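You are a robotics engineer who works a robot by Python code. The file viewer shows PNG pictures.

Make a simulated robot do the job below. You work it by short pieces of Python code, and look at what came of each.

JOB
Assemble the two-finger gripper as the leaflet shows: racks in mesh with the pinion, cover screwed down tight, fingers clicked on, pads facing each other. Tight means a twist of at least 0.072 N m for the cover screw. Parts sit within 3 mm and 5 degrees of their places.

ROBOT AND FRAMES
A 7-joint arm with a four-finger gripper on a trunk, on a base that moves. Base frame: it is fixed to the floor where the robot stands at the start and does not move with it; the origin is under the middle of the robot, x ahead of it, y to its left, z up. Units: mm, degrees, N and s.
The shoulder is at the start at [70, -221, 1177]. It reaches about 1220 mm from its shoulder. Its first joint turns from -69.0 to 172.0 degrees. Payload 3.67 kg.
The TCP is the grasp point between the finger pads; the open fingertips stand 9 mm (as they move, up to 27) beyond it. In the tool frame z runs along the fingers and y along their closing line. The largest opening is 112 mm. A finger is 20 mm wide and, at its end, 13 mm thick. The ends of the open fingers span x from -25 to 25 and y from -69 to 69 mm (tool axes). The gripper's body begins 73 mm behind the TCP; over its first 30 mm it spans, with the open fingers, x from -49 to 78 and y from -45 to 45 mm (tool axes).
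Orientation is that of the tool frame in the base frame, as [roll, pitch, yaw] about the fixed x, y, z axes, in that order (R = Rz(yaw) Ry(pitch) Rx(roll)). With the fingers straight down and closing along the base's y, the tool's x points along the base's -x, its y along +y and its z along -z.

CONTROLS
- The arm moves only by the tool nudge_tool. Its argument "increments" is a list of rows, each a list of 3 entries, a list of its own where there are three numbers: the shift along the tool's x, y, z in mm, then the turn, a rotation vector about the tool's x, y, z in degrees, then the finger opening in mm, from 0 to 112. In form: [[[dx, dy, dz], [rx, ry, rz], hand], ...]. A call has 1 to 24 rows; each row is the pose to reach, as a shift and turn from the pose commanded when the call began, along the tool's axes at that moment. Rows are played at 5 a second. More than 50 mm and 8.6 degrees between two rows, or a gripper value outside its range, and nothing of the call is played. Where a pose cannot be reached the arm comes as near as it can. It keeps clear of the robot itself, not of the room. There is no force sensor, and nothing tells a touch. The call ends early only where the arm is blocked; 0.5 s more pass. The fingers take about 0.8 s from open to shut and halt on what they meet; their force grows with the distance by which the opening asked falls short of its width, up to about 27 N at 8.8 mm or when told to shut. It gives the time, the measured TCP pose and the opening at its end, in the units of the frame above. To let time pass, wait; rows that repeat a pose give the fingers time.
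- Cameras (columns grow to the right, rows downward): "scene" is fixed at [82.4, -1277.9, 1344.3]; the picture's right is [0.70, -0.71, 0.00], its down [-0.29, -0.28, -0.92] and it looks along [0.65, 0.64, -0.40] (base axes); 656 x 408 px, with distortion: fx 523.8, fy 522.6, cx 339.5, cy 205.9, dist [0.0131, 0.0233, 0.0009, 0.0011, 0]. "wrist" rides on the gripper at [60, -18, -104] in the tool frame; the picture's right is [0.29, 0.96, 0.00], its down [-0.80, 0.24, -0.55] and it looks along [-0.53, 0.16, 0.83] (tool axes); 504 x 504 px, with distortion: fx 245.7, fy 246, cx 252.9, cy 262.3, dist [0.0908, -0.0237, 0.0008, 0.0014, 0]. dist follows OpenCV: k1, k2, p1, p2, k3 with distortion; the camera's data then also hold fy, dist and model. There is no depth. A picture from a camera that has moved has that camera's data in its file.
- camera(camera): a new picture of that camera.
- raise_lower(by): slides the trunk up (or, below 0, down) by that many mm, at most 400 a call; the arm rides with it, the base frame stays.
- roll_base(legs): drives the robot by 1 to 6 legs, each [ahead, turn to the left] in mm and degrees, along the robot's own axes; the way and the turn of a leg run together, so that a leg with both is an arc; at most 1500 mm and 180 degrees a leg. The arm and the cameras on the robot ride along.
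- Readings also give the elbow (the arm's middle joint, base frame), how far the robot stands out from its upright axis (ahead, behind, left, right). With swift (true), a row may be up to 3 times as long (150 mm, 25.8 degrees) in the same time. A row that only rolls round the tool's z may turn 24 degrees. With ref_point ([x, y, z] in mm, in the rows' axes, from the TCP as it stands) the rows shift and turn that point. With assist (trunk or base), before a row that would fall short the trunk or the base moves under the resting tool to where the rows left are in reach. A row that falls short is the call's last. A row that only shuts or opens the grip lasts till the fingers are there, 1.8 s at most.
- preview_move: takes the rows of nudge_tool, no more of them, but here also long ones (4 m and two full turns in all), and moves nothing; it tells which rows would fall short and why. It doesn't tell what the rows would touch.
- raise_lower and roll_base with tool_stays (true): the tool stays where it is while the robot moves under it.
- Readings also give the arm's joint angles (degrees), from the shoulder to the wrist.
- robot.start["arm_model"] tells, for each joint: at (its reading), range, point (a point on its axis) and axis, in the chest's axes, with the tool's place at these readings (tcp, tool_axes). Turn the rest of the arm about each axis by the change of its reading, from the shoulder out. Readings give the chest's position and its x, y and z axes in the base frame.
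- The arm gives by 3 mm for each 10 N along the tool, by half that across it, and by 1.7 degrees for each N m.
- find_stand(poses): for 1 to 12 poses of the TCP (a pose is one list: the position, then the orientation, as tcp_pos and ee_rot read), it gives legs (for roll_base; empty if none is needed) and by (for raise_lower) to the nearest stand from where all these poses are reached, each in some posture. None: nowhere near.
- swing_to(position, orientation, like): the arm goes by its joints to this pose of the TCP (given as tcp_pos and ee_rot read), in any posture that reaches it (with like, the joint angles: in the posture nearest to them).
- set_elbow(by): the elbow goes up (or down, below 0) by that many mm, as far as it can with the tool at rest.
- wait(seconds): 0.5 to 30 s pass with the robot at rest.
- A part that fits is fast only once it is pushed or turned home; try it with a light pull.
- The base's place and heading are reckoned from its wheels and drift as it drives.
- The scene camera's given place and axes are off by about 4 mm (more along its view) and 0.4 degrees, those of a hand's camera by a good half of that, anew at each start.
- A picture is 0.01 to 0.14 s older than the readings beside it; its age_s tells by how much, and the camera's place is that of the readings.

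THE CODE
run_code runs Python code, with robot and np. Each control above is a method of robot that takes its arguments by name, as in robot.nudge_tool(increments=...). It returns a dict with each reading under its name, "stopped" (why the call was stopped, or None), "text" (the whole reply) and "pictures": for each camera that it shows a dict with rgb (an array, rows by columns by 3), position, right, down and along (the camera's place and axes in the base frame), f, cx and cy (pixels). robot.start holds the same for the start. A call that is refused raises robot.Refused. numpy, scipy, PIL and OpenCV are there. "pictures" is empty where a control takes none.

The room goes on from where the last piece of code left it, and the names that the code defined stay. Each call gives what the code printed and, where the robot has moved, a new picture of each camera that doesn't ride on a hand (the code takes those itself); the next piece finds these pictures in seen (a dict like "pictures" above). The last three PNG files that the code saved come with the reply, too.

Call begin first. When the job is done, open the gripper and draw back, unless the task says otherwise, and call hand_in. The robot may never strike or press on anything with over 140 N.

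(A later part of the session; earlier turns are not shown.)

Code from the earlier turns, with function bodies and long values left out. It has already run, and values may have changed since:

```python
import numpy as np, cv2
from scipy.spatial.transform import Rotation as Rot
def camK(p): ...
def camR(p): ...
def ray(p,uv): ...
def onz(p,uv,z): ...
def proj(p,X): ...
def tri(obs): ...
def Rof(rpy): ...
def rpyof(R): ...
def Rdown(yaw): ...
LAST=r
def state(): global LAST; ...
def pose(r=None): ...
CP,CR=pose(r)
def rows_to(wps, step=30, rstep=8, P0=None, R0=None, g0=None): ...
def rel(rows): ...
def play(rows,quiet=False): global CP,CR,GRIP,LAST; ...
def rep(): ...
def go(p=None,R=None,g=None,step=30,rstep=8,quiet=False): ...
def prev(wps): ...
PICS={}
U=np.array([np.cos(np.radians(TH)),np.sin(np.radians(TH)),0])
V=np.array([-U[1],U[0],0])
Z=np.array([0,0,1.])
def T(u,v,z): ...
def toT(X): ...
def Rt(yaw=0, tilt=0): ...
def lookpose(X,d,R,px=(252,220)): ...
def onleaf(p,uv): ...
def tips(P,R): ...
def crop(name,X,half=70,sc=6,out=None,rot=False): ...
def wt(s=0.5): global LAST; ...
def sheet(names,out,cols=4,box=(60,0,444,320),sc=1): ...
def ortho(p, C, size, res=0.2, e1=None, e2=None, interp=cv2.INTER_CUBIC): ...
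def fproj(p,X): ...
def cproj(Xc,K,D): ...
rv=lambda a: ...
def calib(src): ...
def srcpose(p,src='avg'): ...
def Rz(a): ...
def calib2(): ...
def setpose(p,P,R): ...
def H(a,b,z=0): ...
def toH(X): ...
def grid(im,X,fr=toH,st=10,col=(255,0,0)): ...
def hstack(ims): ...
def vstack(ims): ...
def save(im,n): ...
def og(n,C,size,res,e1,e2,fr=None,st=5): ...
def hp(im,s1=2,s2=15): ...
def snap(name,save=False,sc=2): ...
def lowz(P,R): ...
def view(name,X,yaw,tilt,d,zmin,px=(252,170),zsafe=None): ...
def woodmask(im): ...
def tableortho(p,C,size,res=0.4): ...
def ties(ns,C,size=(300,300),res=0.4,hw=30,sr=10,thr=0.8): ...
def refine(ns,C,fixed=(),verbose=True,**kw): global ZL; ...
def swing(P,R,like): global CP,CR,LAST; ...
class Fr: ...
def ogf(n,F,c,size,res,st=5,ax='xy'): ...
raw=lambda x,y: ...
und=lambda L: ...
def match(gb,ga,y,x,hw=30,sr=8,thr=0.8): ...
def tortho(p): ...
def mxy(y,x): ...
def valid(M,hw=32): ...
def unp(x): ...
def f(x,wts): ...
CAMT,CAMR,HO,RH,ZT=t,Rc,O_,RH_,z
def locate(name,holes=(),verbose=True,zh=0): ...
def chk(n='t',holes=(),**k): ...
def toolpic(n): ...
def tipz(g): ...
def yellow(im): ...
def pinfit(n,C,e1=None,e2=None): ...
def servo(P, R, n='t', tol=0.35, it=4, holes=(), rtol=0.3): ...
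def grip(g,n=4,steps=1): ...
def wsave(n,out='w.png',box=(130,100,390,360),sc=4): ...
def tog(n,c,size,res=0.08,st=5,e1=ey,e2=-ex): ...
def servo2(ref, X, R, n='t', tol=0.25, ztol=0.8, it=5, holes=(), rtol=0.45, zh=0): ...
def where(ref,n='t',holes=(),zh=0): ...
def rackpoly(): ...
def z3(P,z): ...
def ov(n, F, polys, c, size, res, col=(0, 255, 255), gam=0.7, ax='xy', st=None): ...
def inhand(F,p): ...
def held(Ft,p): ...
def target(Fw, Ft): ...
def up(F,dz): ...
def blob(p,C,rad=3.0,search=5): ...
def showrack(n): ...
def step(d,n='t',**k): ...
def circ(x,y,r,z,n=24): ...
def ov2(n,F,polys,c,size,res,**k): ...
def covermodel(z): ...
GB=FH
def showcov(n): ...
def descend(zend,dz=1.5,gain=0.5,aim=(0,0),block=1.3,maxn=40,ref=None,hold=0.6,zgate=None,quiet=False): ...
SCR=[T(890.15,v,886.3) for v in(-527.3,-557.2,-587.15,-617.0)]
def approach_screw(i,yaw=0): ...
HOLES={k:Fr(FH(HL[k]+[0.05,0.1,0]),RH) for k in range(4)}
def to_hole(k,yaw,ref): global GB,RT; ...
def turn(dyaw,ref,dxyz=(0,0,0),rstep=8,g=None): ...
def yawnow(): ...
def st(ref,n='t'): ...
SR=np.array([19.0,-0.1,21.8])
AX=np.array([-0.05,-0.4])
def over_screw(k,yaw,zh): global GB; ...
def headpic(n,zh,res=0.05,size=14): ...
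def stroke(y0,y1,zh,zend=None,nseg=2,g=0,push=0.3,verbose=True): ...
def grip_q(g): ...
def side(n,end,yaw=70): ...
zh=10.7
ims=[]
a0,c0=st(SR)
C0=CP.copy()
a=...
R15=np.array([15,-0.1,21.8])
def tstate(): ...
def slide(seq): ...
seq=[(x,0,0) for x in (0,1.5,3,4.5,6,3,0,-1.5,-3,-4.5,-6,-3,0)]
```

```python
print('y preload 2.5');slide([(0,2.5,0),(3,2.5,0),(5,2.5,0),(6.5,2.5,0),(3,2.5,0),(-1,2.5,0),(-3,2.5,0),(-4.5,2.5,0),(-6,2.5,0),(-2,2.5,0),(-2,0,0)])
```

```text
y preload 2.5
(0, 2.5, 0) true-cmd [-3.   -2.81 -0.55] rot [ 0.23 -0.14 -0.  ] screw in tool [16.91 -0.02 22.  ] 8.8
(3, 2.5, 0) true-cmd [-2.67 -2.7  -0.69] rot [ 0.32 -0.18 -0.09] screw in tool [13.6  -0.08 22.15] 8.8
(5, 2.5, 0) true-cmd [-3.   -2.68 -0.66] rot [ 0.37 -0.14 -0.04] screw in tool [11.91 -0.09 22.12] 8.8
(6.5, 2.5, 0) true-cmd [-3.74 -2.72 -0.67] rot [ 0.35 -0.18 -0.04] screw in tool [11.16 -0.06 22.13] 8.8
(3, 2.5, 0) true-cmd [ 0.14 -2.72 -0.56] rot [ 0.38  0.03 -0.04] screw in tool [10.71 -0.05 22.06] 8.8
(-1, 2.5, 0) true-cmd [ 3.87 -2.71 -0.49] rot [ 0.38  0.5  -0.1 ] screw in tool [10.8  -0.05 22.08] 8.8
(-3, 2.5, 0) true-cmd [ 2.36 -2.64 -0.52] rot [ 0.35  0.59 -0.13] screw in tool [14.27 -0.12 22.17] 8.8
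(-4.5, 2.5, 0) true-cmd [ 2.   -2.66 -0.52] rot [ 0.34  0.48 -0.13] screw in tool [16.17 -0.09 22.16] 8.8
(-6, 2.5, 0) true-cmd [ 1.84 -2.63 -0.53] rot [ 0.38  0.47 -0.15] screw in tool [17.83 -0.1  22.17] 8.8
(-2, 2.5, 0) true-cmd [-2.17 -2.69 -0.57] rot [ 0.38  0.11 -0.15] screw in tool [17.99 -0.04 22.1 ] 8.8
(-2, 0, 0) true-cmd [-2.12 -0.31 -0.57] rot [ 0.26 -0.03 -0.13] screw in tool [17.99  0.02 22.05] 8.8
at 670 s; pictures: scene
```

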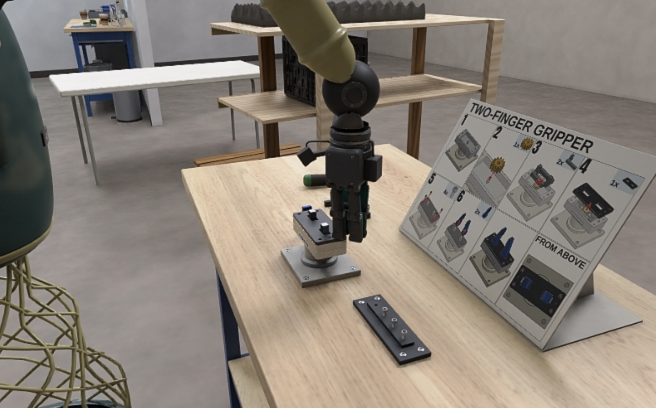

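```python
go(CP+CR@np.array([-1.0,0,0]),quiet=True);grip(13,3,2)
servo2(R15,GB(AX[0],AX[1],10.5),CR,tol=0.6,ztol=0.4,it=3)
slide([(0,y,0) for y in (0,2,3,4,5,6,7,8,6,4,2,0)])
```

```text
gap 13.1
servo 3 left [-0.09 -0.2  -0.43] [ 0.08 -0.09 -0.01]
(0, 0, 0) true-cmd [-0.99  0.64 -2.09] rot [ 0.12  0.02 -0.01] screw in tool [14.93 -0.31 22.44] 12.7
(0, 2, 0) true-cmd [-0.94 -0.73 -2.08] rot [ 0.19  0.07 -0.02] screw in tool [14.87 -0.91 22.44] 13.2
(0, 3, 0) true-cmd [-0.77 -0.73 -2.05] rot [ 0.28  0.08 -0.05] screw in tool [14.69 -1.87 22.42] 13.2
(0, 4, 0) true-cmd [-0.74 -1.51 -2.02] rot [ 0.3   0.07 -0.06] screw in tool [14.67 -2.08 22.39] 13.2
(0, 5, 0) true-cmd [-0.82 -1.99 -2.04] rot [ 0.42  0.17 -0.11] screw in tool [14.71 -2.54 22.45] 14.0
(0, 6, 0) true-cmd [-0.76 -2.88 -2.03] rot [ 0.47  0.15 -0.11] screw in tool [14.66 -2.63 22.43] 14.0
(0, 7, 0) true-cmd [-0.75 -3.5  -2.06] rot [ 0.55  0.13 -0.16] screw in tool [14.66 -2.96 22.46] 14.7
(0, 8, 0) true-cmd [-0.79 -4.07 -2.01] rot [ 0.7   0.22 -0.22] screw in tool [14.67 -3.32 22.45] 15.1
(0, 6, 0) true-cmd [-0.84 -2.4  -2.02] rot [ 0.54  0.23 -0.25] screw in tool [14.72 -3.05 22.45] 14.8
(0, 4, 0) true-cmd [-0.76 -1.07 -2.03] rot [ 0.32  0.14 -0.22] screw in tool [14.67 -2.46 22.42] 13.8
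(0, 2, 0) true-cmd [-0.73  0.6  -2.04] rot [ 0.21  0.14 -0.17] screw in tool [14.63 -2.2  22.43] 13.5
(0, 0, 0) true-cmd [-0.7   2.38 -2.08] rot [ 0.07  0.08 -0.06] screw in tool [14.63 -2.06 22.44] 13.5
at 679 s; pictures: scene
```

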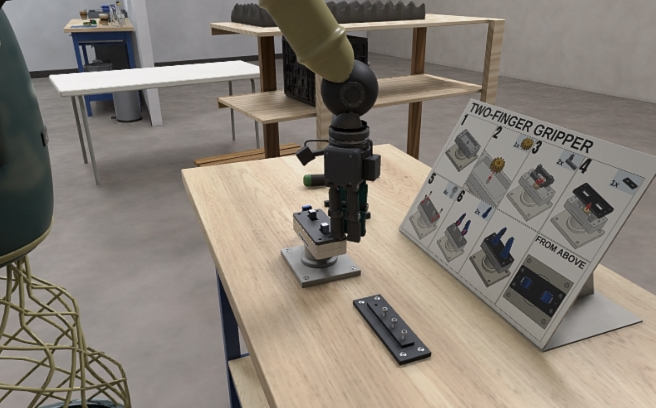

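```python
go(CP+Z*45,step=10,quiet=True);go(None,Rt(0,0),24,quiet=True)
save(hstack([og(n,T(1000,-155,ZT+z),(130,100),0.2,-V,-U,toT,10) for n,z in(('H1',10),('f11',10))]),'o.png')
```

```text
at 682 s; pictures: scene, o.png
```

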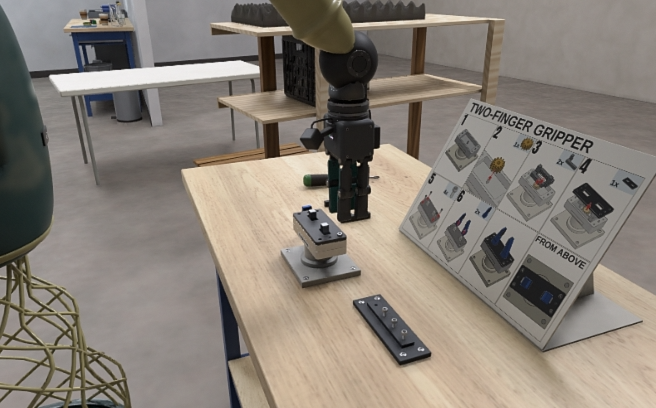

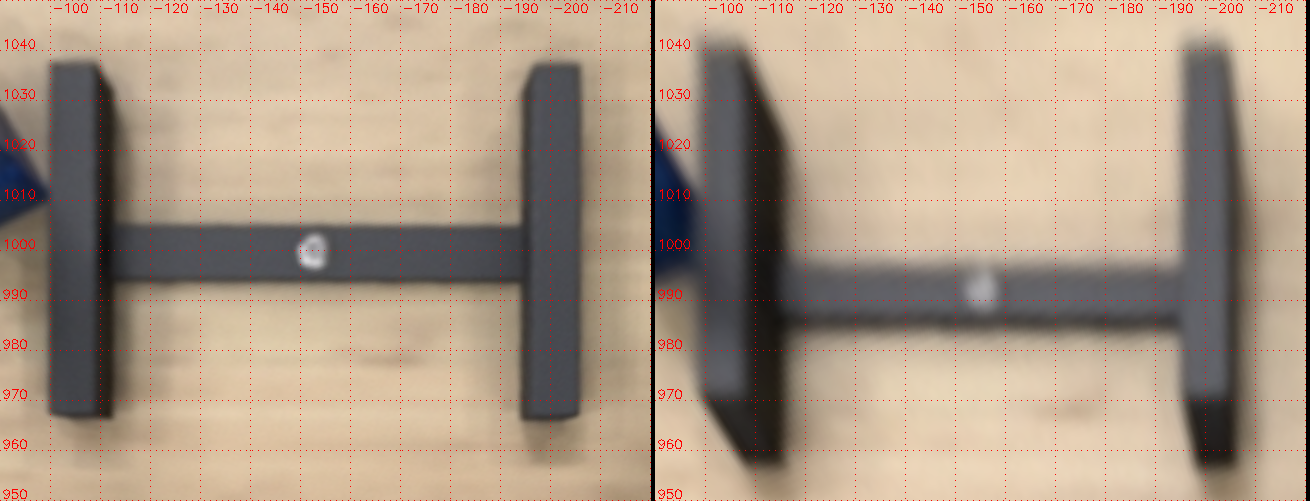

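```python
go(T(1037,-200.6,1000),Rt(0,0),22,quiet=True);go(T(1037,-200.6,ZT+50),quiet=True)
TIP=np.array([0,0,25.9])
p=servo2(TIP,T(1038,-200.6,ZT+20),Rt(0,0),tol=0.7,it=2)
save(og('t',T(1010,-200,ZT+12),(60,90),0.1,-V,-U,toT,5),'o.png')
go(CP-Z*12,step=3,quiet=True);servo2(TIP,T(1038,-200.6,ZT+8),Rt(0,0),tol=0.7,it=2)
def slide2(seq):
    C0=CP.copy()
    for d in seq:
        go(C0+CR@np.array(d,float),step=1,quiet=True);p=chk('t',verbose=False)
        print(d,'true-cmd',(p['P']-CP)@CR,'rot',np.degrees(Rot.from_matrix(CR.T@p['R']).as_rotvec()),'moved',(p['P']-C0)@CR,p['gap'])
print('open');slide2([(x,0,0) for x in(2,4,2,0,-2,-4,-2,0)])
grip_q(0);print('shut');slide2([(x,0,0) for x in(0,-2,-3.5,-5,-6.5,-4,0)])
```

```text
servo 1 left [-0.64 -0.09 -0.27] [ 0.14  0.19 -0.09]
servo 1 left [ 0.35 -0.08  0.56] [ 0.09  0.2  -0.11]
open
(2, 0, 0) true-cmd [-0.97 -0.22  0.16] rot [ 0.11 -0.22 -0.1 ] moved [ 1.03 -0.22  0.16] 22.6
(4, 0, 0) true-cmd [-0.75  0.26 -0.04] rot [ 0.1  -0.19 -0.1 ] moved [ 3.25  0.26 -0.04] 22.6
(2, 0, 0) true-cmd [-0.56 -0.05 -0.39] rot [ 0.08 -0.21 -0.11] moved [ 1.44 -0.05 -0.39] 22.6
(0, 0, 0) true-cmd [ 0.04 -0.4  -0.34] rot [ 0.11 -0.18 -0.1 ] moved [ 0.04 -0.4  -0.34] 22.6
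(-2, 0, 0) true-cmd [ 0.32 -0.15  0.26] rot [ 0.08 -0.16 -0.1 ] moved [-1.68 -0.15  0.26] 22.6
(-4, 0, 0) true-cmd [ 0.07 -0.36  0.77] rot [ 0.1  -0.15 -0.1 ] moved [-3.93 -0.36  0.77] 22.6
(-2, 0, 0) true-cmd [-0.99 -0.34  0.43] rot [ 0.09 -0.23 -0.1 ] moved [-2.99 -0.34  0.43] 22.6
(0, 0, 0) true-cmd [-1.34  0.2   0.75] rot [ 0.1  -0.24 -0.1 ] moved [-1.34  0.2   0.75] 22.6
shut
(0, 0, 0) true-cmd [-0.74 -0.33  1.14] rot [ 0.27 -0.02  0.11] moved [-0.74 -0.33  1.14] 10.0
(-2, 0, 0) true-cmd [ 1.26 -0.32  1.13] rot [ 0.29 -0.01  0.11] moved [-0.74 -0.32  1.13] 10.0
(-3.5, 0, 0) true-cmd [ 2.7  -0.3   1.18] rot [0.33 0.1  0.12] moved [-0.8  -0.3   1.18] 10.0
(-5, 0, 0) true-cmd [ 4.13 -0.3   1.19] rot [0.33 0.26 0.12] moved [-0.87 -0.3   1.19] 10.0
(-6.5, 0, 0) true-cmd [ 5.52 -0.34  1.31] rot [0.3  0.47 0.11] moved [-0.98 -0.34  1.31] 10.0
(-4, 0, 0) true-cmd [ 3.   -0.32  1.29] rot [0.27 0.48 0.11] moved [-1.   -0.32  1.29] 10.0
(0, 0, 0) true-cmd [-0.89 -0.32  1.16] rot [0.23 0.25 0.13] moved [-0.89 -0.32  1.16] 10.0
at 698 s; pictures: scene, o.png
```

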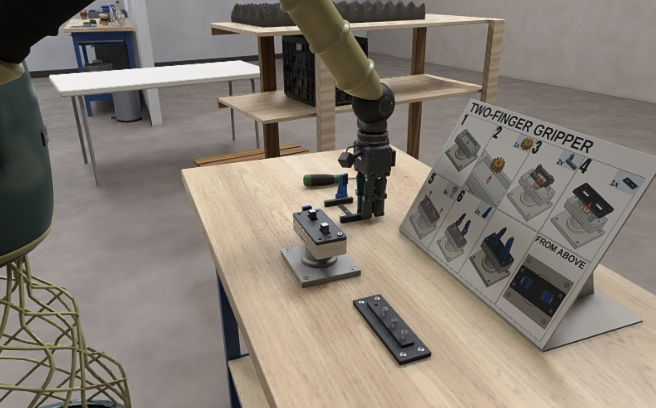

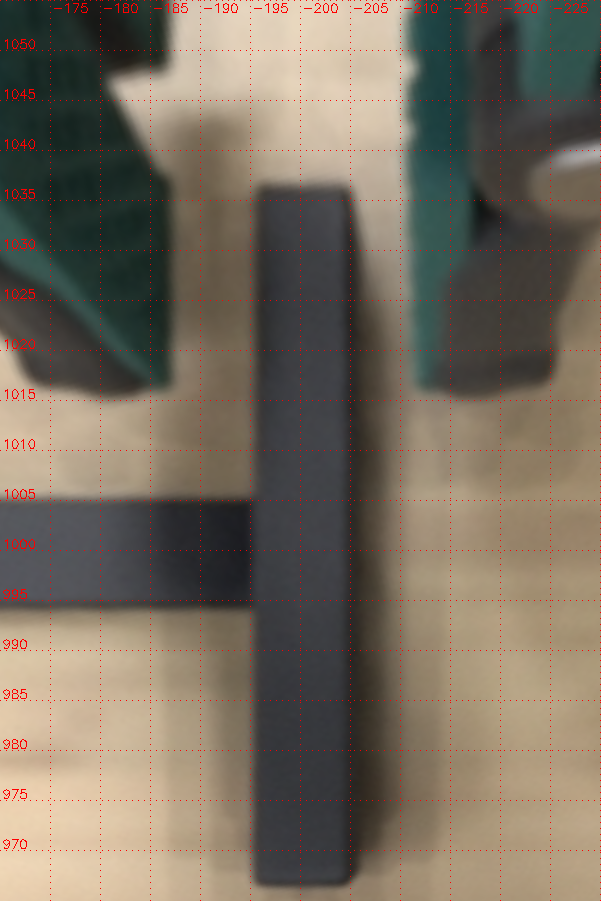

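```python
slide2([(-4,0,0),(-7.5,0,0),(-9,0,0),(-4,0,0),(-0.5,0,0)])
slide2([(0,0,z) for z in(-3,-5,-7,-9,-4,0)])
```

```text
(-4, 0, 0) true-cmd [ 3.11 -0.33  1.14] rot [0.22 0.24 0.13] moved [-0.89 -0.33  1.14] 10.0
(-7.5, 0, 0) true-cmd [ 6.43 -0.35  1.25] rot [0.23 0.54 0.13] moved [-1.07 -0.35  1.25] 10.0
(-9, 0, 0) true-cmd [ 7.85 -0.36  1.35] rot [0.24 0.71 0.12] moved [-1.15 -0.36  1.35] 10.0
(-4, 0, 0) true-cmd [ 2.78 -0.36  1.34] rot [0.21 0.82 0.12] moved [-1.22 -0.36  1.34] 10.0
(-0.5, 0, 0) true-cmd [-0.61 -0.32  1.2 ] rot [0.22 0.51 0.13] moved [-1.11 -0.32  1.2 ] 10.0
(0, 0, -3) true-cmd [-0.49 -0.36  4.14] rot [0.22 0.19 0.12] moved [-0.49 -0.36  1.14] 10.0
(0, 0, -5) true-cmd [-0.42 -0.38  6.16] rot [0.18 0.02 0.1 ] moved [-0.42 -0.38  1.16] 10.0
(0, 0, -7) true-cmd [-0.41 -0.41  8.12] rot [ 0.16 -0.03  0.11] moved [-0.41 -0.41  1.12] 10.0
(0, 0, -9) true-cmd [-0.33 -0.34  9.99] rot [ 0.2  -0.14  0.13] moved [-0.33 -0.34  0.99] 10.0
(0, 0, -4) true-cmd [-0.32 -0.32  4.89] rot [ 0.23 -0.19  0.14] moved [-0.32 -0.32  0.89] 10.0
(0, 0, 0) true-cmd [-0.32 -0.32  0.85] rot [ 0.26 -0.21  0.13] moved [-0.32 -0.32  0.85] 10.0
at 707 s; pictures: scene
```

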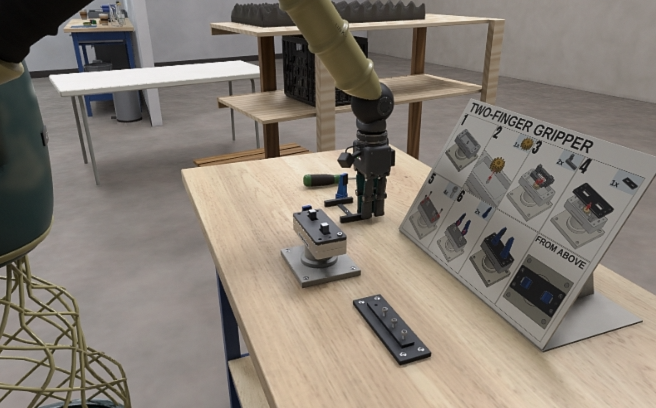

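```python
p=PICS['t'];print('tip height was',(p['P']+p['R']@TIP)[2]-ZT)
for n in('H1','f20','f21'): pass
grip(18,2,2);go(CP+Z*3,quiet=True)
p=servo2(TIP,T(1038,-200.6,ZT+9.3),Rt(0,0),tol=0.8,ztol=0.35,it=4)
grip_q(0);p=chk('t',verbose=False);print('tip height',(p['P']+p['R']@TIP)[2]-ZT)
slide2([(x,0,0) for x in(0,-3.5,-5,-6.5,-8,-4,-1)])
save(hstack([og('f11',T(967,-200,ZT+8),(30,30),0.05,-V,-Z,toT,2),og('f21',T(1002,-105-5,ZT+8),(80,30),0.1,U,-Z,toT,5)]),'o.png')
```

```text
tip height was 6.818841539001255
gap 18.0
servo 1 left [-0.41 -0.41  0.22] [ 0.19 -0.08  0.11]
tip height 8.928918910737366
(0, 0, 0) true-cmd [-0.4  -0.41  0.58] rot [0.23 0.17 0.15] moved [-0.4  -0.41  0.58] 9.9
(-3.5, 0, 0) true-cmd [ 3.   -0.41  0.57] rot [0.19 0.4  0.16] moved [-0.5  -0.41  0.57] 9.9
(-5, 0, 0) true-cmd [ 4.39 -0.41  0.64] rot [0.22 0.6  0.16] moved [-0.61 -0.41  0.64] 9.9
(-6.5, 0, 0) true-cmd [ 5.8  -0.38  0.69] rot [0.28 0.78 0.17] moved [-0.7  -0.38  0.69] 9.9
(-8, 0, 0) true-cmd [ 7.17 -0.36  0.74] rot [0.3  1.04 0.17] moved [-0.83 -0.36  0.74] 9.9
(-4, 0, 0) true-cmd [ 3.14 -0.4   0.76] rot [0.25 1.05 0.15] moved [-0.86 -0.4   0.76] 9.9
(-1, 0, 0) true-cmd [ 0.26 -0.39  0.64] rot [0.23 0.72 0.16] moved [-0.74 -0.39  0.64] 9.9
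at 716 s; pictures: scene, o.png
```

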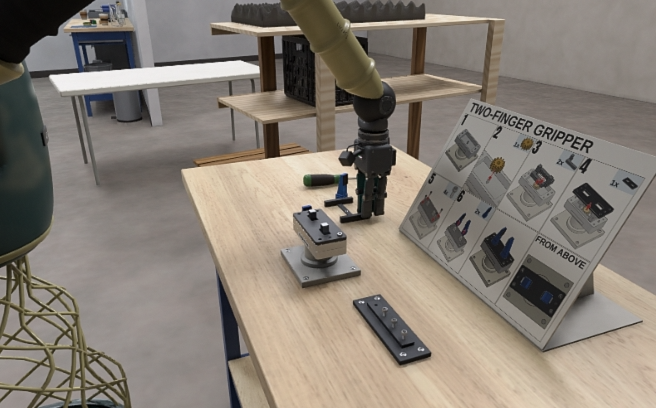

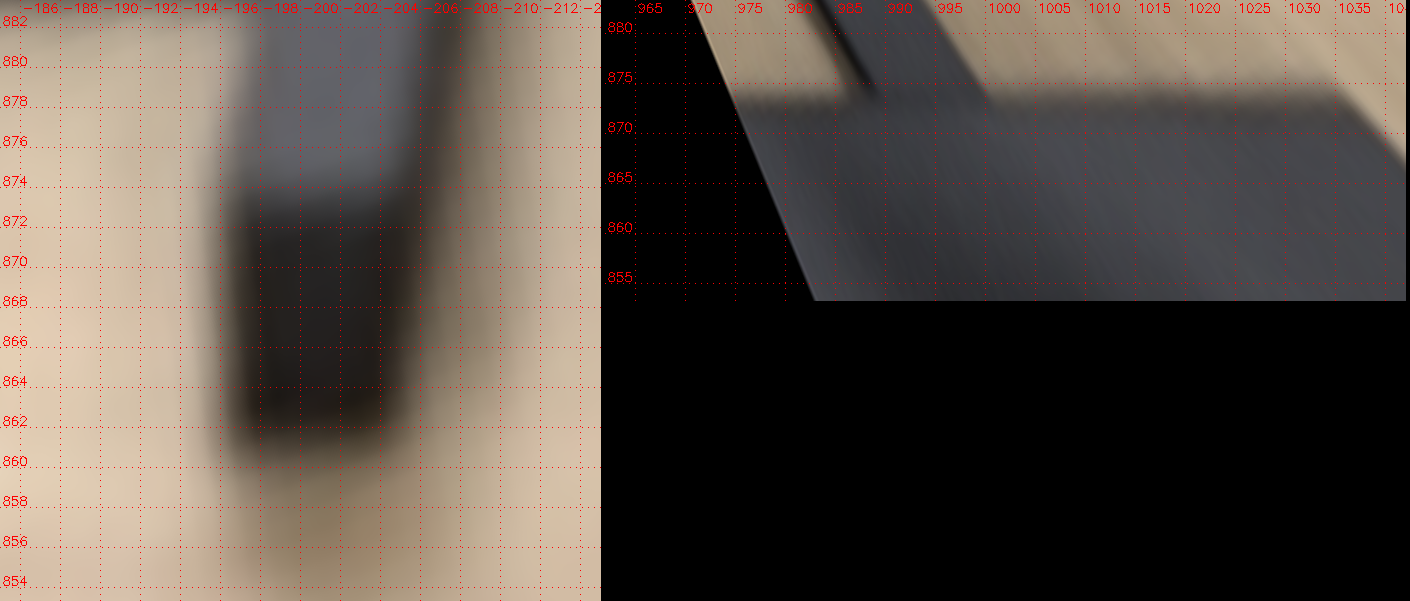

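```python
grip(20,2,2);go(np.r_[CP[:2],1015],step=20,quiet=True)
R10=np.array([10,-0.1,21.8]);GB=HOLES[1]
R=Rt(-26,0);go(np.r_[(GB.O-R@R10)[:2],1015],R,13.5,quiet=True);go(GB(AX[0],AX[1],24)-R@R10,quiet=True)
servo2(R10,GB(AX[0],AX[1],24),R,tol=0.7,rtol=0.25,it=2);go(CP-Z*13.3,step=4,quiet=True)
servo2(R10,GB(AX[0],AX[1],10.6),R,tol=0.7,ztol=0.5,it=2)
def lagrun(ref,n=12,d=-2.5,dz=0):
    L=[]
    for i in range(n):
        turn(d,ref,(0,0,dz),rstep=abs(d)/3);p=chk('t',verbose=False)
        L.append(np.r_[np.degrees(Rot.from_matrix(p['R']@CR.T).as_rotvec()[2]),(p['P']+p['R']@ref-CP-CR@ref)@CR])
    L=np.array(L);print('lag',L[:,0],'mean %.3f'%L[2:,0].mean());print('  ey',L[:,2],'ex',L[:,1].mean().round(2));return L
print('open');Lo=lagrun(R10);turn(30,R10)
servo2(R10,GB(AX[0],AX[1],10.6),CR,tol=0.7,ztol=0.5,it=2,rtol=9)
grip_q(0);print('shut');Ls=lagrun(R10)
```

```text
gap 19.5
servo 2 left [-0.64 -0.14 -0.44] [-0.02 -0.17  0.16]
servo 2 left [ 0.38  0.58 -0.43] [-0.04 -0.15  0.16]
open
lag [ 0.46  0.12 -0.14  0.3   0.04  0.31 -0.02  0.34  0.36  0.34  0.26  0.09] mean 0.187
  ey [0.09 0.12 0.59 0.29 0.82 0.31 0.04 0.49 0.33 0.41 0.31 0.08] ex -0.46
servo 1 left [-0.1   0.18 -0.37] [ 0.06 -0.    0.08]
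shut
lag [0.16 0.53 0.17 0.41 0.56 0.33 0.53 0.14 0.42 0.57 0.5  0.41] mean 0.404
  ey [0.68 0.71 0.76 0.8  0.84 0.89 0.87 0.94 1.06 1.05 1.08 1.13] ex -0.66
at 753 s; pictures: scene
```

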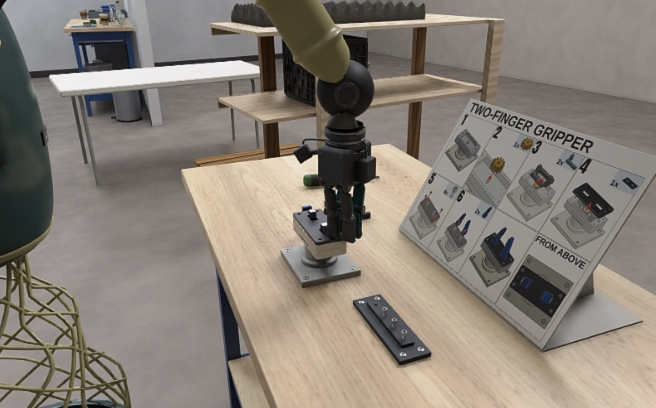

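```python
import matplotlib;matplotlib.use('Agg');import matplotlib.pyplot as plt
def lagfine(ref,n=30,d=-0.15):
    L=[]
    for i in range(n):
        turn(d,ref);p=chk('t',verbose=False)
        L.append(np.r_[np.degrees(Rot.from_matrix(p['R']@CR.T).as_rotvec()[2]),(p['P']+p['R']@ref-CP-CR@ref)@CR])
    L=np.array(L);print('lag',L[:,0],'mean %.3f'%L[4:,0].mean());print('  e',L[4:,1:].mean(0));return L
Ls=lagfine(R10,36);grip(13.5,2,2);Lo=lagfine(R10,36)
```

```text
Traceback (most recent call last):
  File "code77", line 2, in <module>
    import matplotlib;matplotlib.use('Agg');import matplotlib.pyplot as plt
    ^^^^^^^^^^^^^^^^^
ModuleNotFoundError: No module named 'matplotlib'
at 753 s; pictures: none, as the robot has not moved
```

```python
def lagfine(ref,n=30,d=-0.15):
    L=[]
    for i in range(n):
        turn(d,ref);p=chk('t',verbose=False)
        L.append(np.r_[np.degrees(Rot.from_matrix(p['R']@CR.T).as_rotvec()[2]),(p['P']+p['R']@ref-CP-CR@ref)@CR])
    L=np.array(L);print('lag',L[:,0],'mean %.3f'%L[4:,0].mean());print('  e',L[4:,1:].mean(0));return L
Ls=lagfine(R10,30);grip(13.5,2,2);Lo=lagfine(R10,30)
```

```text
lag [ 0.31  0.24  0.12  0.26  0.06  0.08  0.2   0.18  0.06  0.21 -0.02  0.2   0.2   0.03  0.17  0.31  0.32  0.15  0.3   0.33  0.19  0.33  0.38  0.21
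  0.35  0.27  0.21  0.36  0.28  0.21] mean 0.214
  e [-0.25  1.15 -0.43]
gap 13.2
lag [ 0.36  0.32  0.22  0.36  0.19  0.25  0.03  0.17  0.31  0.31  0.23  0.38  0.39  0.28 -0.02  0.12  0.25  0.26  0.07  0.21  0.23  0.04  0.18  0.33
  0.23  0.18  0.33  0.25  0.21  0.35] mean 0.222
  e [ 0.06  2.47 -0.82]
at 774 s; pictures: scene
```

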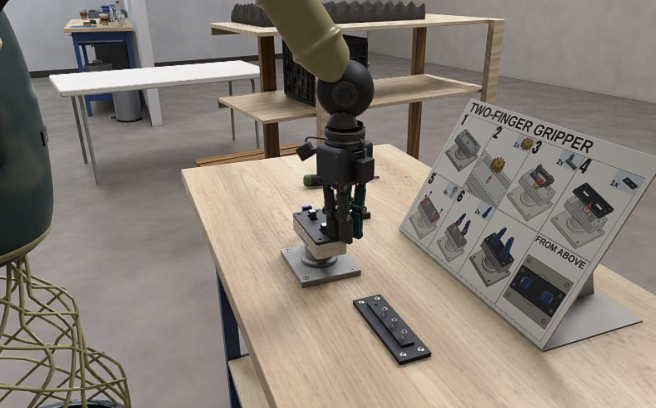

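```python
def settle(ref,z=10.6):
    go(CP+Z*3,quiet=True);go(GB(AX[0],AX[1],z+3)-CR@ref,quiet=True);go(CP-Z*3,step=1.5,quiet=True)
    servo2(ref,GB(AX[0],AX[1],z),CR,tol=0.9,ztol=0.6,it=2,rtol=9)
def slide(seq):
    C0=CP.copy();out=[]
    for d in seq:
        go(C0+CR@np.array(d,float),step=0.75,quiet=True);e,r_,s_,g=tstate();print(d,'true-cmd',e,'rot',r_,'screw',s_[:2],g)
R16=np.array([16,-0.1,21.8])
go(CP+Z*12,quiet=True);go(GB(AX[0],AX[1],23)-Rt(30,0)@R16,Rt(30,0),12,quiet=True);go(CP-Z*10,step=3,quiet=True);settle(R16)
print('yaw 30 push -y');slide([(0,-y,0) for y in (0,2,3.5,5,6.5,8,9.5,7,4.5,2,0)])
settle(R16);grip_q(0);print('yaw 30 slide x');slide([(x,0,0) for x in (0,2,3,3.6,4.2,4.8,5.4,6,2,-1,-2,-2.6,-3.2,-3.8,-4.4,-5,-1)])
```

```text
servo 1 left [-0.16 -0.85 -0.16] [ 0.04 -0.05 -0.06]
yaw 30 push -y
(0, 0, 0) true-cmd [-3.16  0.67 -0.13] rot [ 0.01  0.06 -0.06] screw [16.53 -0.73] 12.5
(0, -2, 0) true-cmd [-2.69  0.69 -0.13] rot [-0.06  0.08 -0.05] screw [16.06  1.23] 12.5
(0, -3.5, 0) true-cmd [-2.88  1.42 -0.07] rot [-0.14  0.17 -0.06] screw [16.2   1.97] 12.7
(0, -5, 0) true-cmd [-2.95  2.3  -0.15] rot [-0.26  0.21 -0.03] screw [16.26  2.53] 13.7
(0, -6.5, 0) true-cmd [-2.98  3.5  -0.12] rot [-0.38  0.23  0.09] screw [16.29  2.75] 14.1
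(0, -8, 0) true-cmd [-3.01  4.68 -0.11] rot [-0.48  0.21  0.17] screw [16.33  3.01] 14.6
(0, -9.5, 0) true-cmd [-2.97  5.27 -0.26] rot [-0.85  0.28  0.3 ] screw [16.27  3.74] 14.9
(0, -7, 0) true-cmd [-3.    3.45 -0.26] rot [-0.62  0.36  0.2 ] screw [16.26  3.17] 14.3
(0, -4.5, 0) true-cmd [-2.8   1.85 -0.19] rot [-0.4   0.01  0.31] screw [16.2   2.33] 12.9
(0, -2, 0) true-cmd [-2.78 -0.01 -0.02] rot [-0.33  0.03  0.23] screw [16.17  1.75] 12.1
(0, 0, 0) true-cmd [-2.85 -0.36 -0.05] rot [-0.12  0.04  0.13] screw [16.23  0.2 ] 11.6
servo 1 left [-0.76  0.04 -0.05] [-0.14 -0.03  0.09]
yaw 30 slide x
(0, 0, 0) true-cmd [-2.78  0.51  0.2 ] rot [-0.12 -0.02  0.14] screw [15.81  0.03] 8.8
(2, 0, 0) true-cmd [-4.69  0.52  0.16] rot [-0.14 -0.2   0.11] screw [15.79  0.02] 8.8
(3, 0, 0) true-cmd [-4.48  0.54 -0.02] rot [-0.13 -0.31  0.1 ] screw [14.62  0.01] 8.8
(3.6, 0, 0) true-cmd [-4.93  0.53  0.01] rot [-0.15 -0.31  0.1 ] screw [14.47  0.01] 8.8
(4.2, 0, 0) true-cmd [-4.16  0.51 -0.  ] rot [-0.18 -0.34  0.11] screw [13.11  0.02] 8.8
(4.8, 0, 0) true-cmd [-4.71  0.49  0.  ] rot [-0.2  -0.32  0.11] screw [13.05  0.02] 8.8
(5.4, 0, 0) true-cmd [-4.29  0.51 -0.02] rot [-0.17 -0.33  0.11] screw [12.03  0.02] 8.8
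(6, 0, 0) true-cmd [-4.76  0.51  0.  ] rot [-0.18 -0.33  0.1 ] screw [11.91  0.02] 8.8
(2, 0, 0) true-cmd [-0.77  0.57  0.23] rot [-0.1   0.05  0.14] screw [11.77 -0.01] 8.8
(-1, 0, 0) true-cmd [-0.03  0.47  0.23] rot [-0.2   0.31  0.19] screw [13.93  0.03] 8.8
(-2, 0, 0) true-cmd [0.07 0.48 0.19] rot [-0.17  0.34  0.19] screw [14.82  0.02] 8.8
(-2.6, 0, 0) true-cmd [-0.54  0.46  0.19] rot [-0.14  0.29  0.19] screw [16.05  0.05] 8.8
(-3.2, 0, 0) true-cmd [-0.99  0.47  0.12] rot [-0.16  0.28  0.16] screw [17.11  0.04] 8.8
(-3.8, 0, 0) true-cmd [-0.72  0.47  0.16] rot [-0.25  0.21  0.14] screw [17.46  0.01] 8.8
(-4.4, 0, 0) true-cmd [-0.27  0.47  0.23] rot [-0.16  0.25  0.15] screw [17.59  0.05] 8.8
(-5, 0, 0) true-cmd [-0.94  0.48  0.21] rot [-0.18  0.29  0.19] screw [18.85  0.01] 8.8
(-1, 0, 0) true-cmd [-5.18  0.54  0.15] rot [-0.09 -0.25  0.08] screw [19.29  0.02] 8.8
at 808 s; pictures: scene
```

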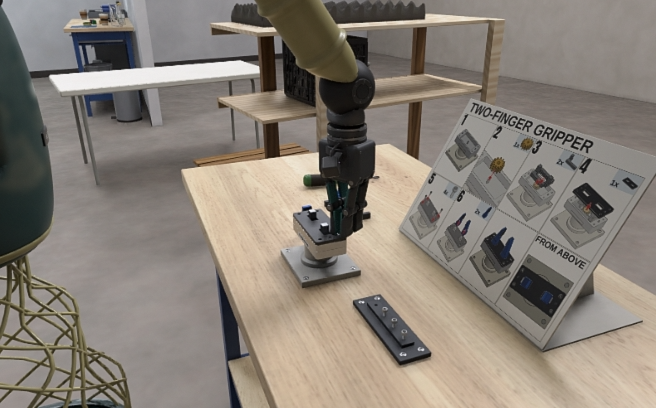

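```python
go(CP+CR@np.array([-2.5,0,0]),quiet=True);grip(14,2,2);go(np.r_[CP[:2],1020],step=12,quiet=True)
def resync():
    global CP,CR
    p=chk('t',verbose=False);print('resync',toT(p['P']-CP),np.degrees(toT(Rot.from_matrix(p['R']@CR.T).as_rotvec())))
    CP=p['P'].copy();CR=Rot.from_rotvec(0.5*Rot.from_matrix(p['R']@CR.T).as_rotvec()).as_matrix()@CR
go(None,Rt(0,0),112,quiet=True);resync()
tipw=onz(PICS['sd1'],(197,246),ZT+10);print(toT(tipw))
view('d0',tipw,0,-10,135,885,px=(252,140),zsafe=1020)
view('d1',tipw,70,30,130,890,px=(252,170),zsafe=960)
view('d2',tipw,-70,30,130,890,px=(252,170),zsafe=960)
save(hstack([np.array(crop(n,tipw,35,8)[0]) for n in('d0','d1','d2')]),'o.png');sheet(['d0','d1','d2'],'sheet.png',3,sc=1.5)
```

```text
gap 14.2
resync [ 2.55  1.66 -0.64] [-0.15  0.2  -0.02]
[1158.83   12.13  870.33]
d0 [1207.63   23.22  899.19] [101.1, -12.5, 10.7, 29.9, -5.8, -80.7, 16.2]
d1 [1157.75   31.22  911.16] [112.8, 11.5, 37.4, 73.9, -19.8, -33.5, -52.8]
d2 [1171.93   -1.8   911.16] [110.4, -7.1, 32.7, 59.0, -63.6, -71.4, 120.3]
at 828 s; pictures: scene, o.png, sheet.png
```

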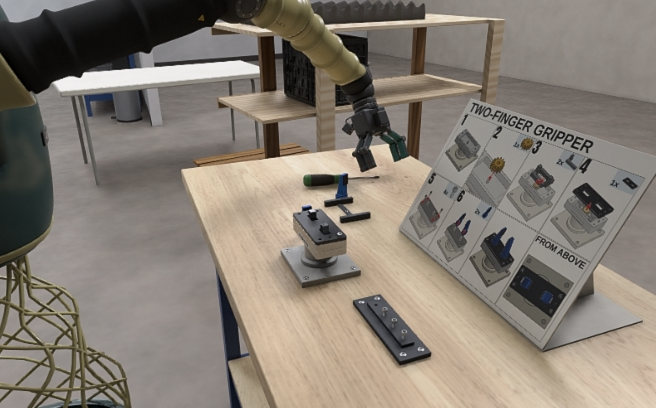

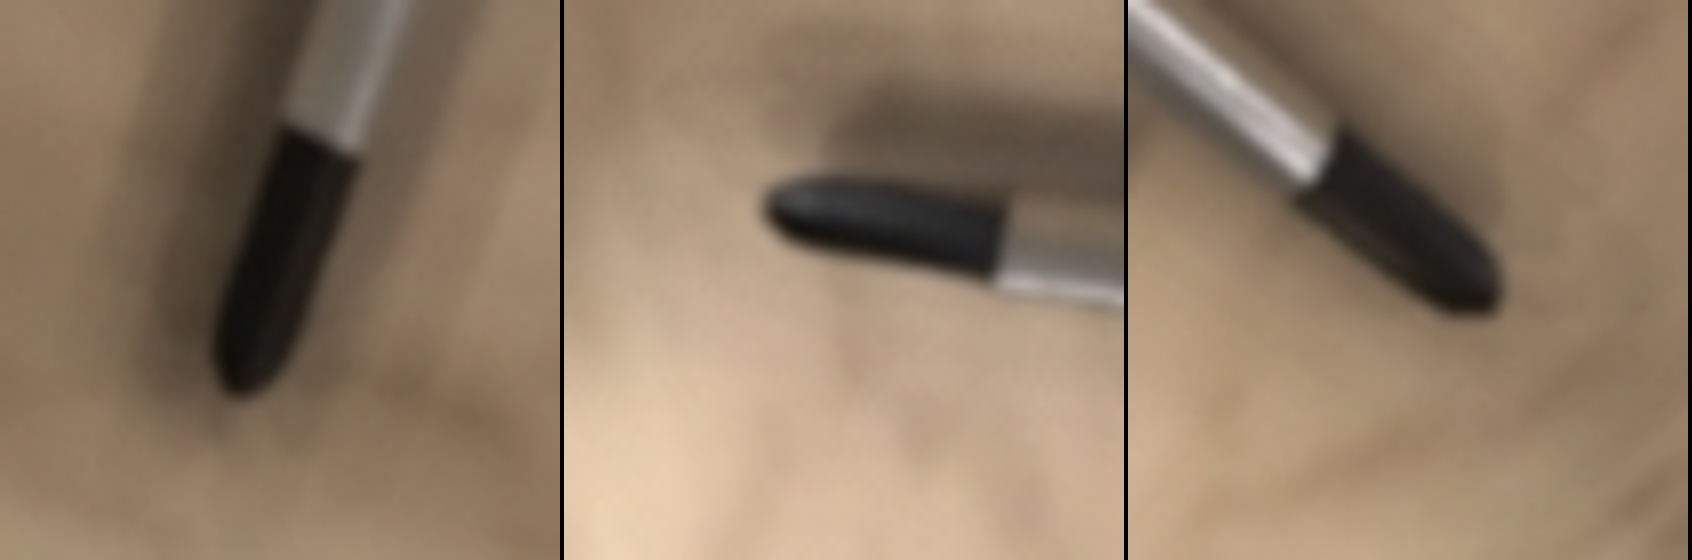

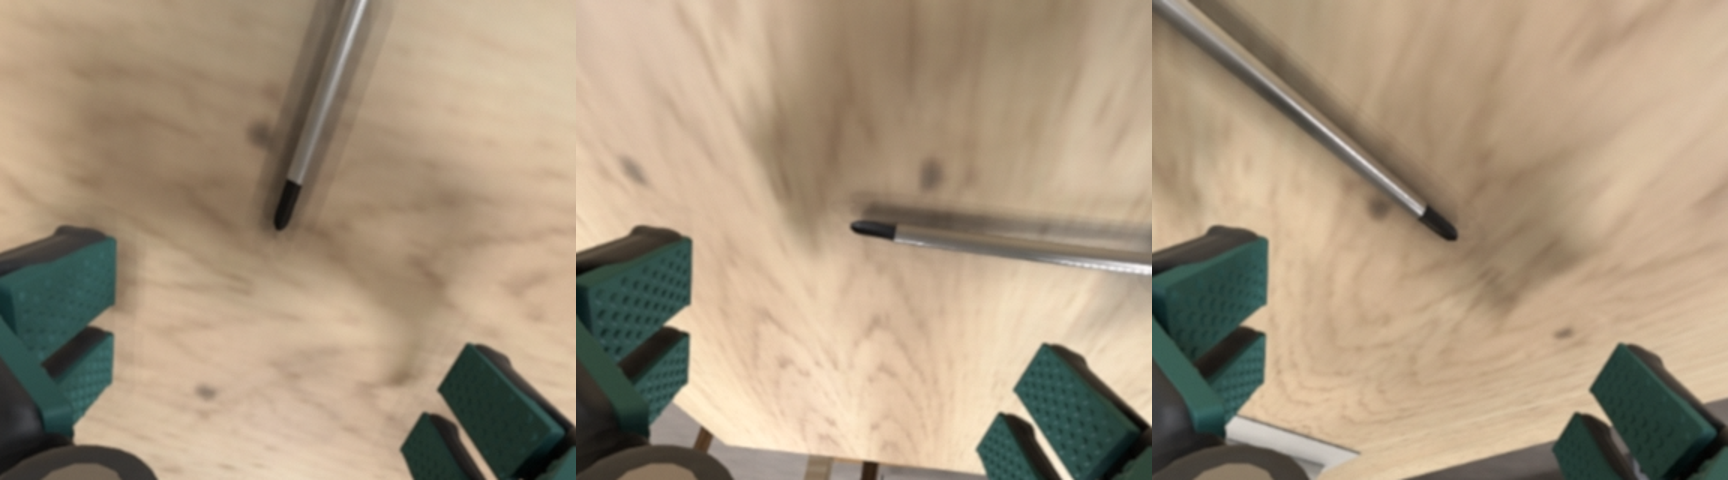

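```python
go(CP+Z*120,Rt(-30,0),quiet=True);go(T(900,-150,1120),Rt(0,0),quiet=True);go(T(800,-500,1150),quiet=True)
swing(T(800,-500,1150),Rt(0,0),[160,30,0,115,-35,-50,15])
go(T(820,-760,1120),Rt(-80,25));snap('far',True)
p=PICS['k3'];print(toT(onz(p,(100+(905-780)/2.6,60+478/2.6),ZT)))
```

```text
tcp [ 540.9 -773.3 1149.4] err [-0.14 -0.46 -0.6 ] rot err [0.04 0.09 0.1 ] gap 111.5 q [167.6, 15.5, -22.1, 113.5, -12.3, -49.7, -17.6]
tcp [  457.4 -1019.1  1119.8] err [-0.46  0.88 -0.2 ] rot err [0.12 0.07 0.06] gap 111.5 q [145.9, 7.8, -48.1, 101.1, 10.1, -29.7, 30.1]
[  963.35 -1731.92   860.33]
at 844 s; pictures: scene, far.png
```

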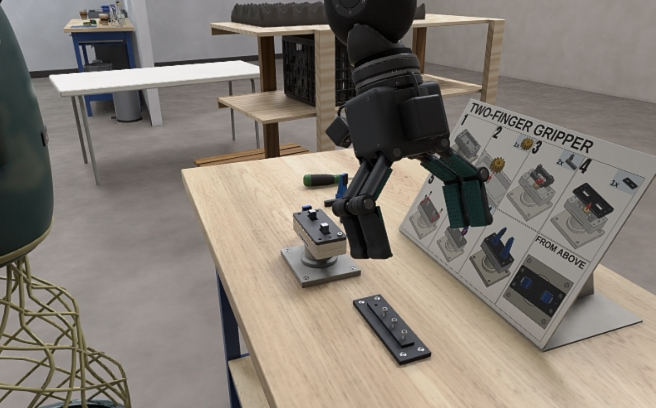

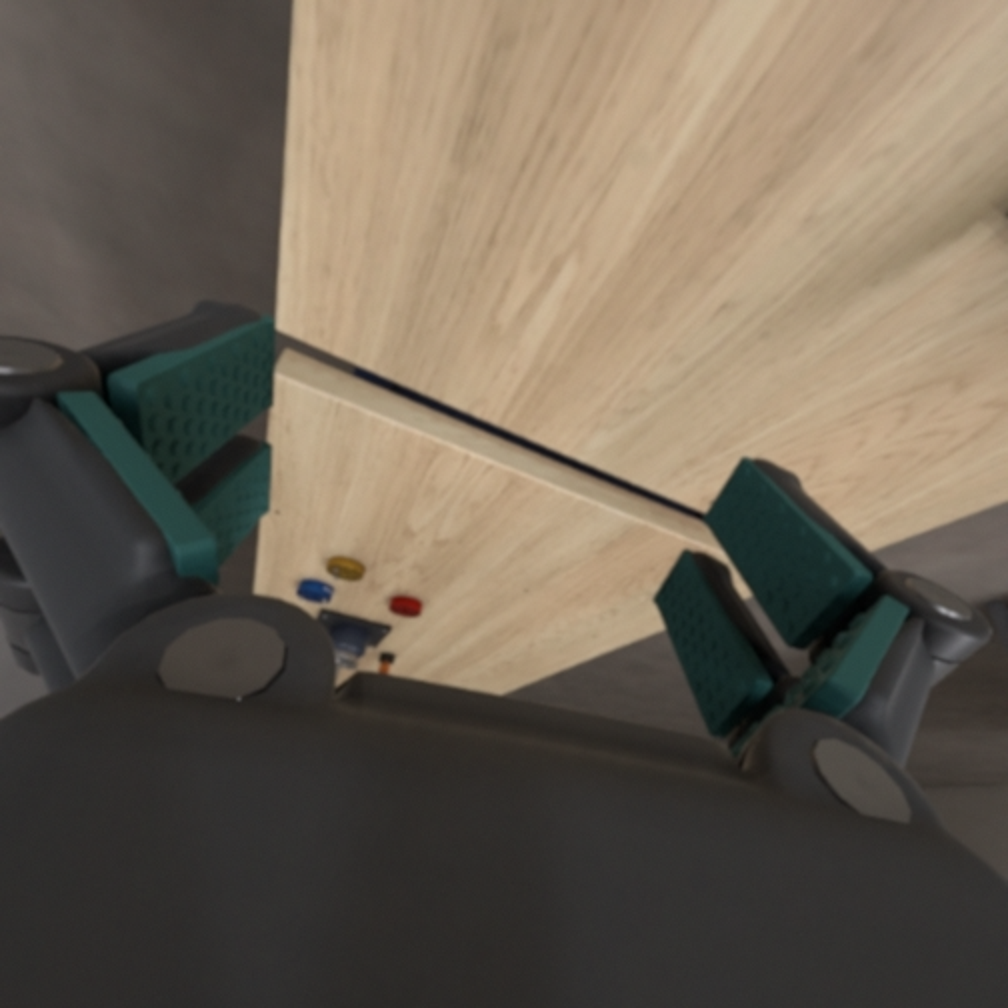

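```python
go(T(830,-560,1080),Rt(0,0),20,quiet=True);resync()
def topview(k,yaw,n=4,zh=10.3,name='tv'):
    global GB
    GB=HOLES[k];R=Rt(yaw,0);ref=np.array([CAMT[0],CAMT[1],0]);P=GB(0,0,zh+27+(14 if True else 0))-R@ref
    if np.linalg.norm((P-CP)[:2])>3: go(np.r_[CP[:2],max(CP[2],P[2]+4)],quiet=True,step=10)
    go(np.r_[P[:2],max(CP[2],P[2])],R,quiet=True);go(P,quiet=True);ims=[]
    p=chk(name,verbose=False);P_,R_=p['P'],p['R'];acc=p['rgb'].astype(np.float32)
    for i in range(n-1): acc+=robot.camera(camera='wrist')['pictures']['wrist']['rgb']
    p['rgb']=np.clip(acc/n+.5,0,255).astype(np.uint8);p['f32']=acc/n
    return p
def sharp(p,zh=10.3,res=0.04,size=13,c=None):
    q=dict(p);q['rgb']=p['f32'];im,X=ortho(q,GB(AX[0],AX[1],zh) if c is None else c,(size,size),res,-V,-U)
    g=im.mean(2);g=g+1.5*(cv2.GaussianBlur(g,(0,0),0.12/res)-cv2.GaussianBlur(g,(0,0),0.6/res))
    lo,hi=np.percentile(g,[1,99.5]);return np.repeat(np.clip((g-lo)/(hi-lo)*255,0,255).astype(np.uint8)[...,None],3,2)
ims=[]
for yaw in (30,-30,-90):
    p=topview(1,yaw,8);ims.append(sharp(p))
save(hstack(ims),'o.png')
```

```text
resync [-0.15 -0.54 -0.97] [ 0.13 -0.08 -0.05]
at 857 s; pictures: scene, o.png
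```

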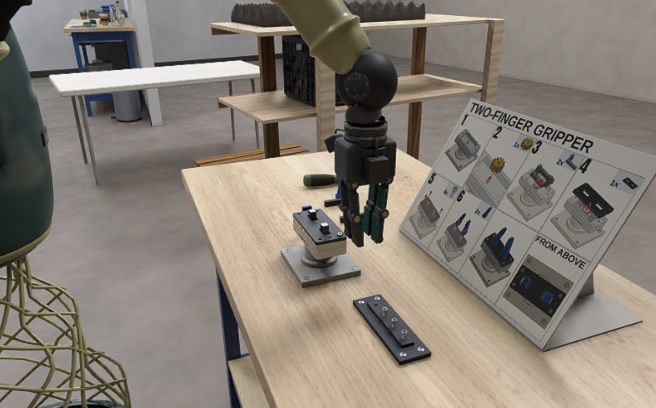

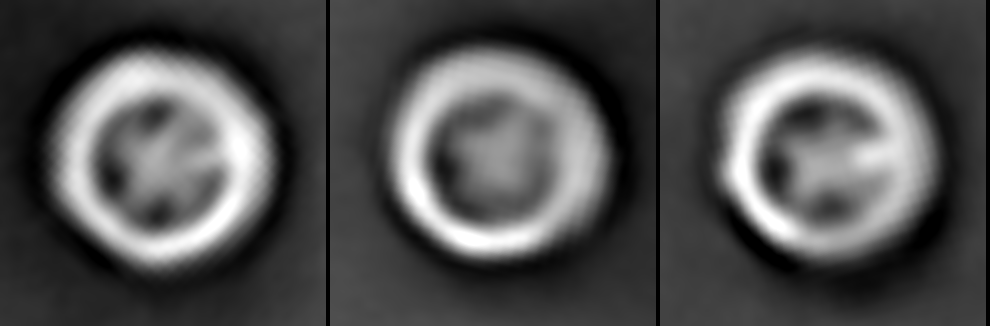

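```python
TV1=[]
for i in range(2):
    TV1.append(dict(topview(1,30,8,name='tv')));go(CP+Z*6+U*5,quiet=True)
go(np.r_[CP[:2],1015],Rt(0,0),17,quiet=True)
def pick_screw(i):
    p=approach_screw(i);grip(11,2,2);grip(1,4,4)
    p=chk('sg0',verbose=False);ref=(SCR[i]-p['P'])@p['R'];print('screw in tool',ref)
    go(CP+Z*4,step=2,quiet=True);go(CP+Z*16,step=3,quiet=True);chk('sg2',verbose=False)
    go(np.r_[CP[:2],1015],quiet=True);go(T(820,-480,1015),quiet=True);chk('sg3',verbose=False);print('gap',LAST['finger_gap'])
    save(hstack([tog(n,[20,0,ref[2]],(22,30),0.05) for n in('sg0','sg2','sg3')]),'o.png');return ref
SREF=np.array([18.5,0,21.8])
ref=pick_screw(1)
```

```text
servo 2 left [0.03 0.03 0.35] [-0.07  0.06  0.06]
servo 1 left [ 0.24 -0.12 -0.34] [-0.05  0.09  0.07]
screw in tool [18.26 -0.12 22.14]
gap 10.8
gap 8.9
screw in tool [18.78  0.05 22.07]
gap 8.9
at 881 s; pictures: scene, o.png
```

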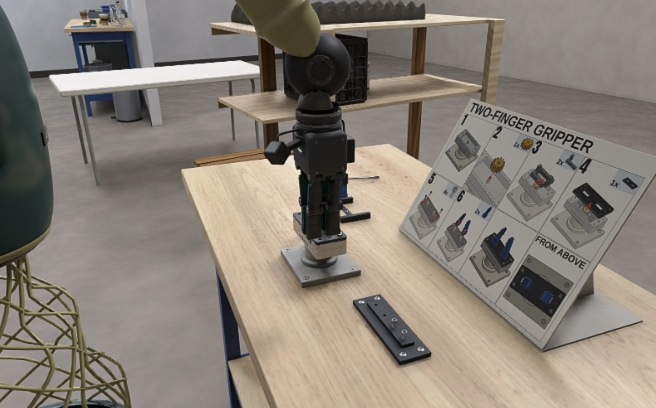

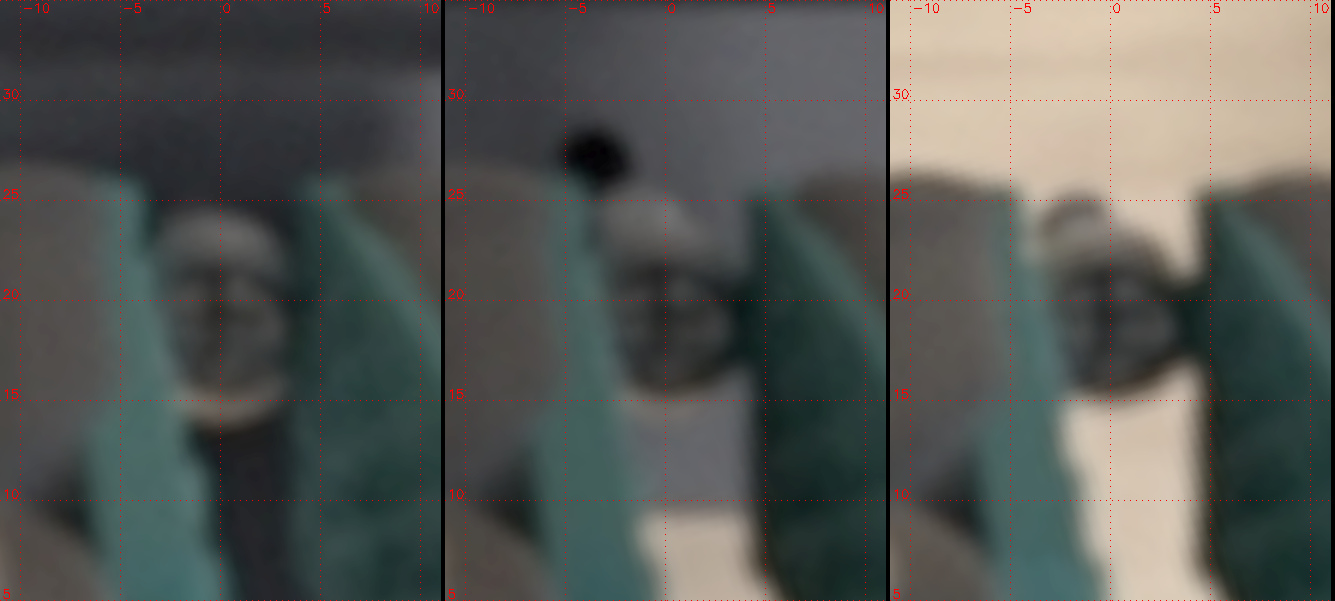

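```python
SR2=np.array([18.15,-0.1,22.05])
go(None,Rt(60,0),quiet=True);to_hole(3,125,SR2)
descend(9,dz=1.3,gain=0.4,zgate=23.2,hold=0.45,block=1.2,maxn=22)
save(tog('t',[20,0,22],(30,36),0.05),'o.png')
```

```text
servo 2 left [-0.53  0.12  0.  ] [ 0.14 -0.06 -0.01]
servo 3 left [-0.36  0.4   0.23] [ 0.14 -0.03 -0.01]
tcp [ 690.7 -599.4  985. ] err [1.25 0.27 0.79] rot err [-0.12  0.08 -0.  ] gap 8.9 q [146.7, 28.1, 13.6, 117.8, -49.1, -42.9, -88.7]
true [ 0.41 -0.91 25.15] cmd [ 0.2  -1.01 24.34] rot [-0.12  0.04  0.  ] 8.9
true [-0.11  0.03 24.98] cmd [ 0.03 -0.65 24.34] rot [-0.15  0.01  0.01] 8.9
true [ 0.04 -0.36 23.68] cmd [ 0.08 -0.66 23.04] rot [-0.13  0.03  0.  ] 8.9
true [ 0.6   0.23 22.33] cmd [ 0.06 -0.52 21.74] rot [-0.15  0.03  0.01] 8.9
true [ 0.66 -0.16 21.05] cmd [-0.18 -0.61 20.44] rot [-0.14  0.04  0.01] 8.9
true [-0.43 -0.13 19.67] cmd [-0.44 -0.55 19.14] rot [-0.15 -0.01  0.02] 8.9
true [-0.43 -0.14 19.57] cmd [-0.27 -0.5  17.84] rot [-0.13 -0.01  0.03] 8.9
blocked at [-0.43 -0.14 19.57]
at 895 s; pictures: scene, o.png
```

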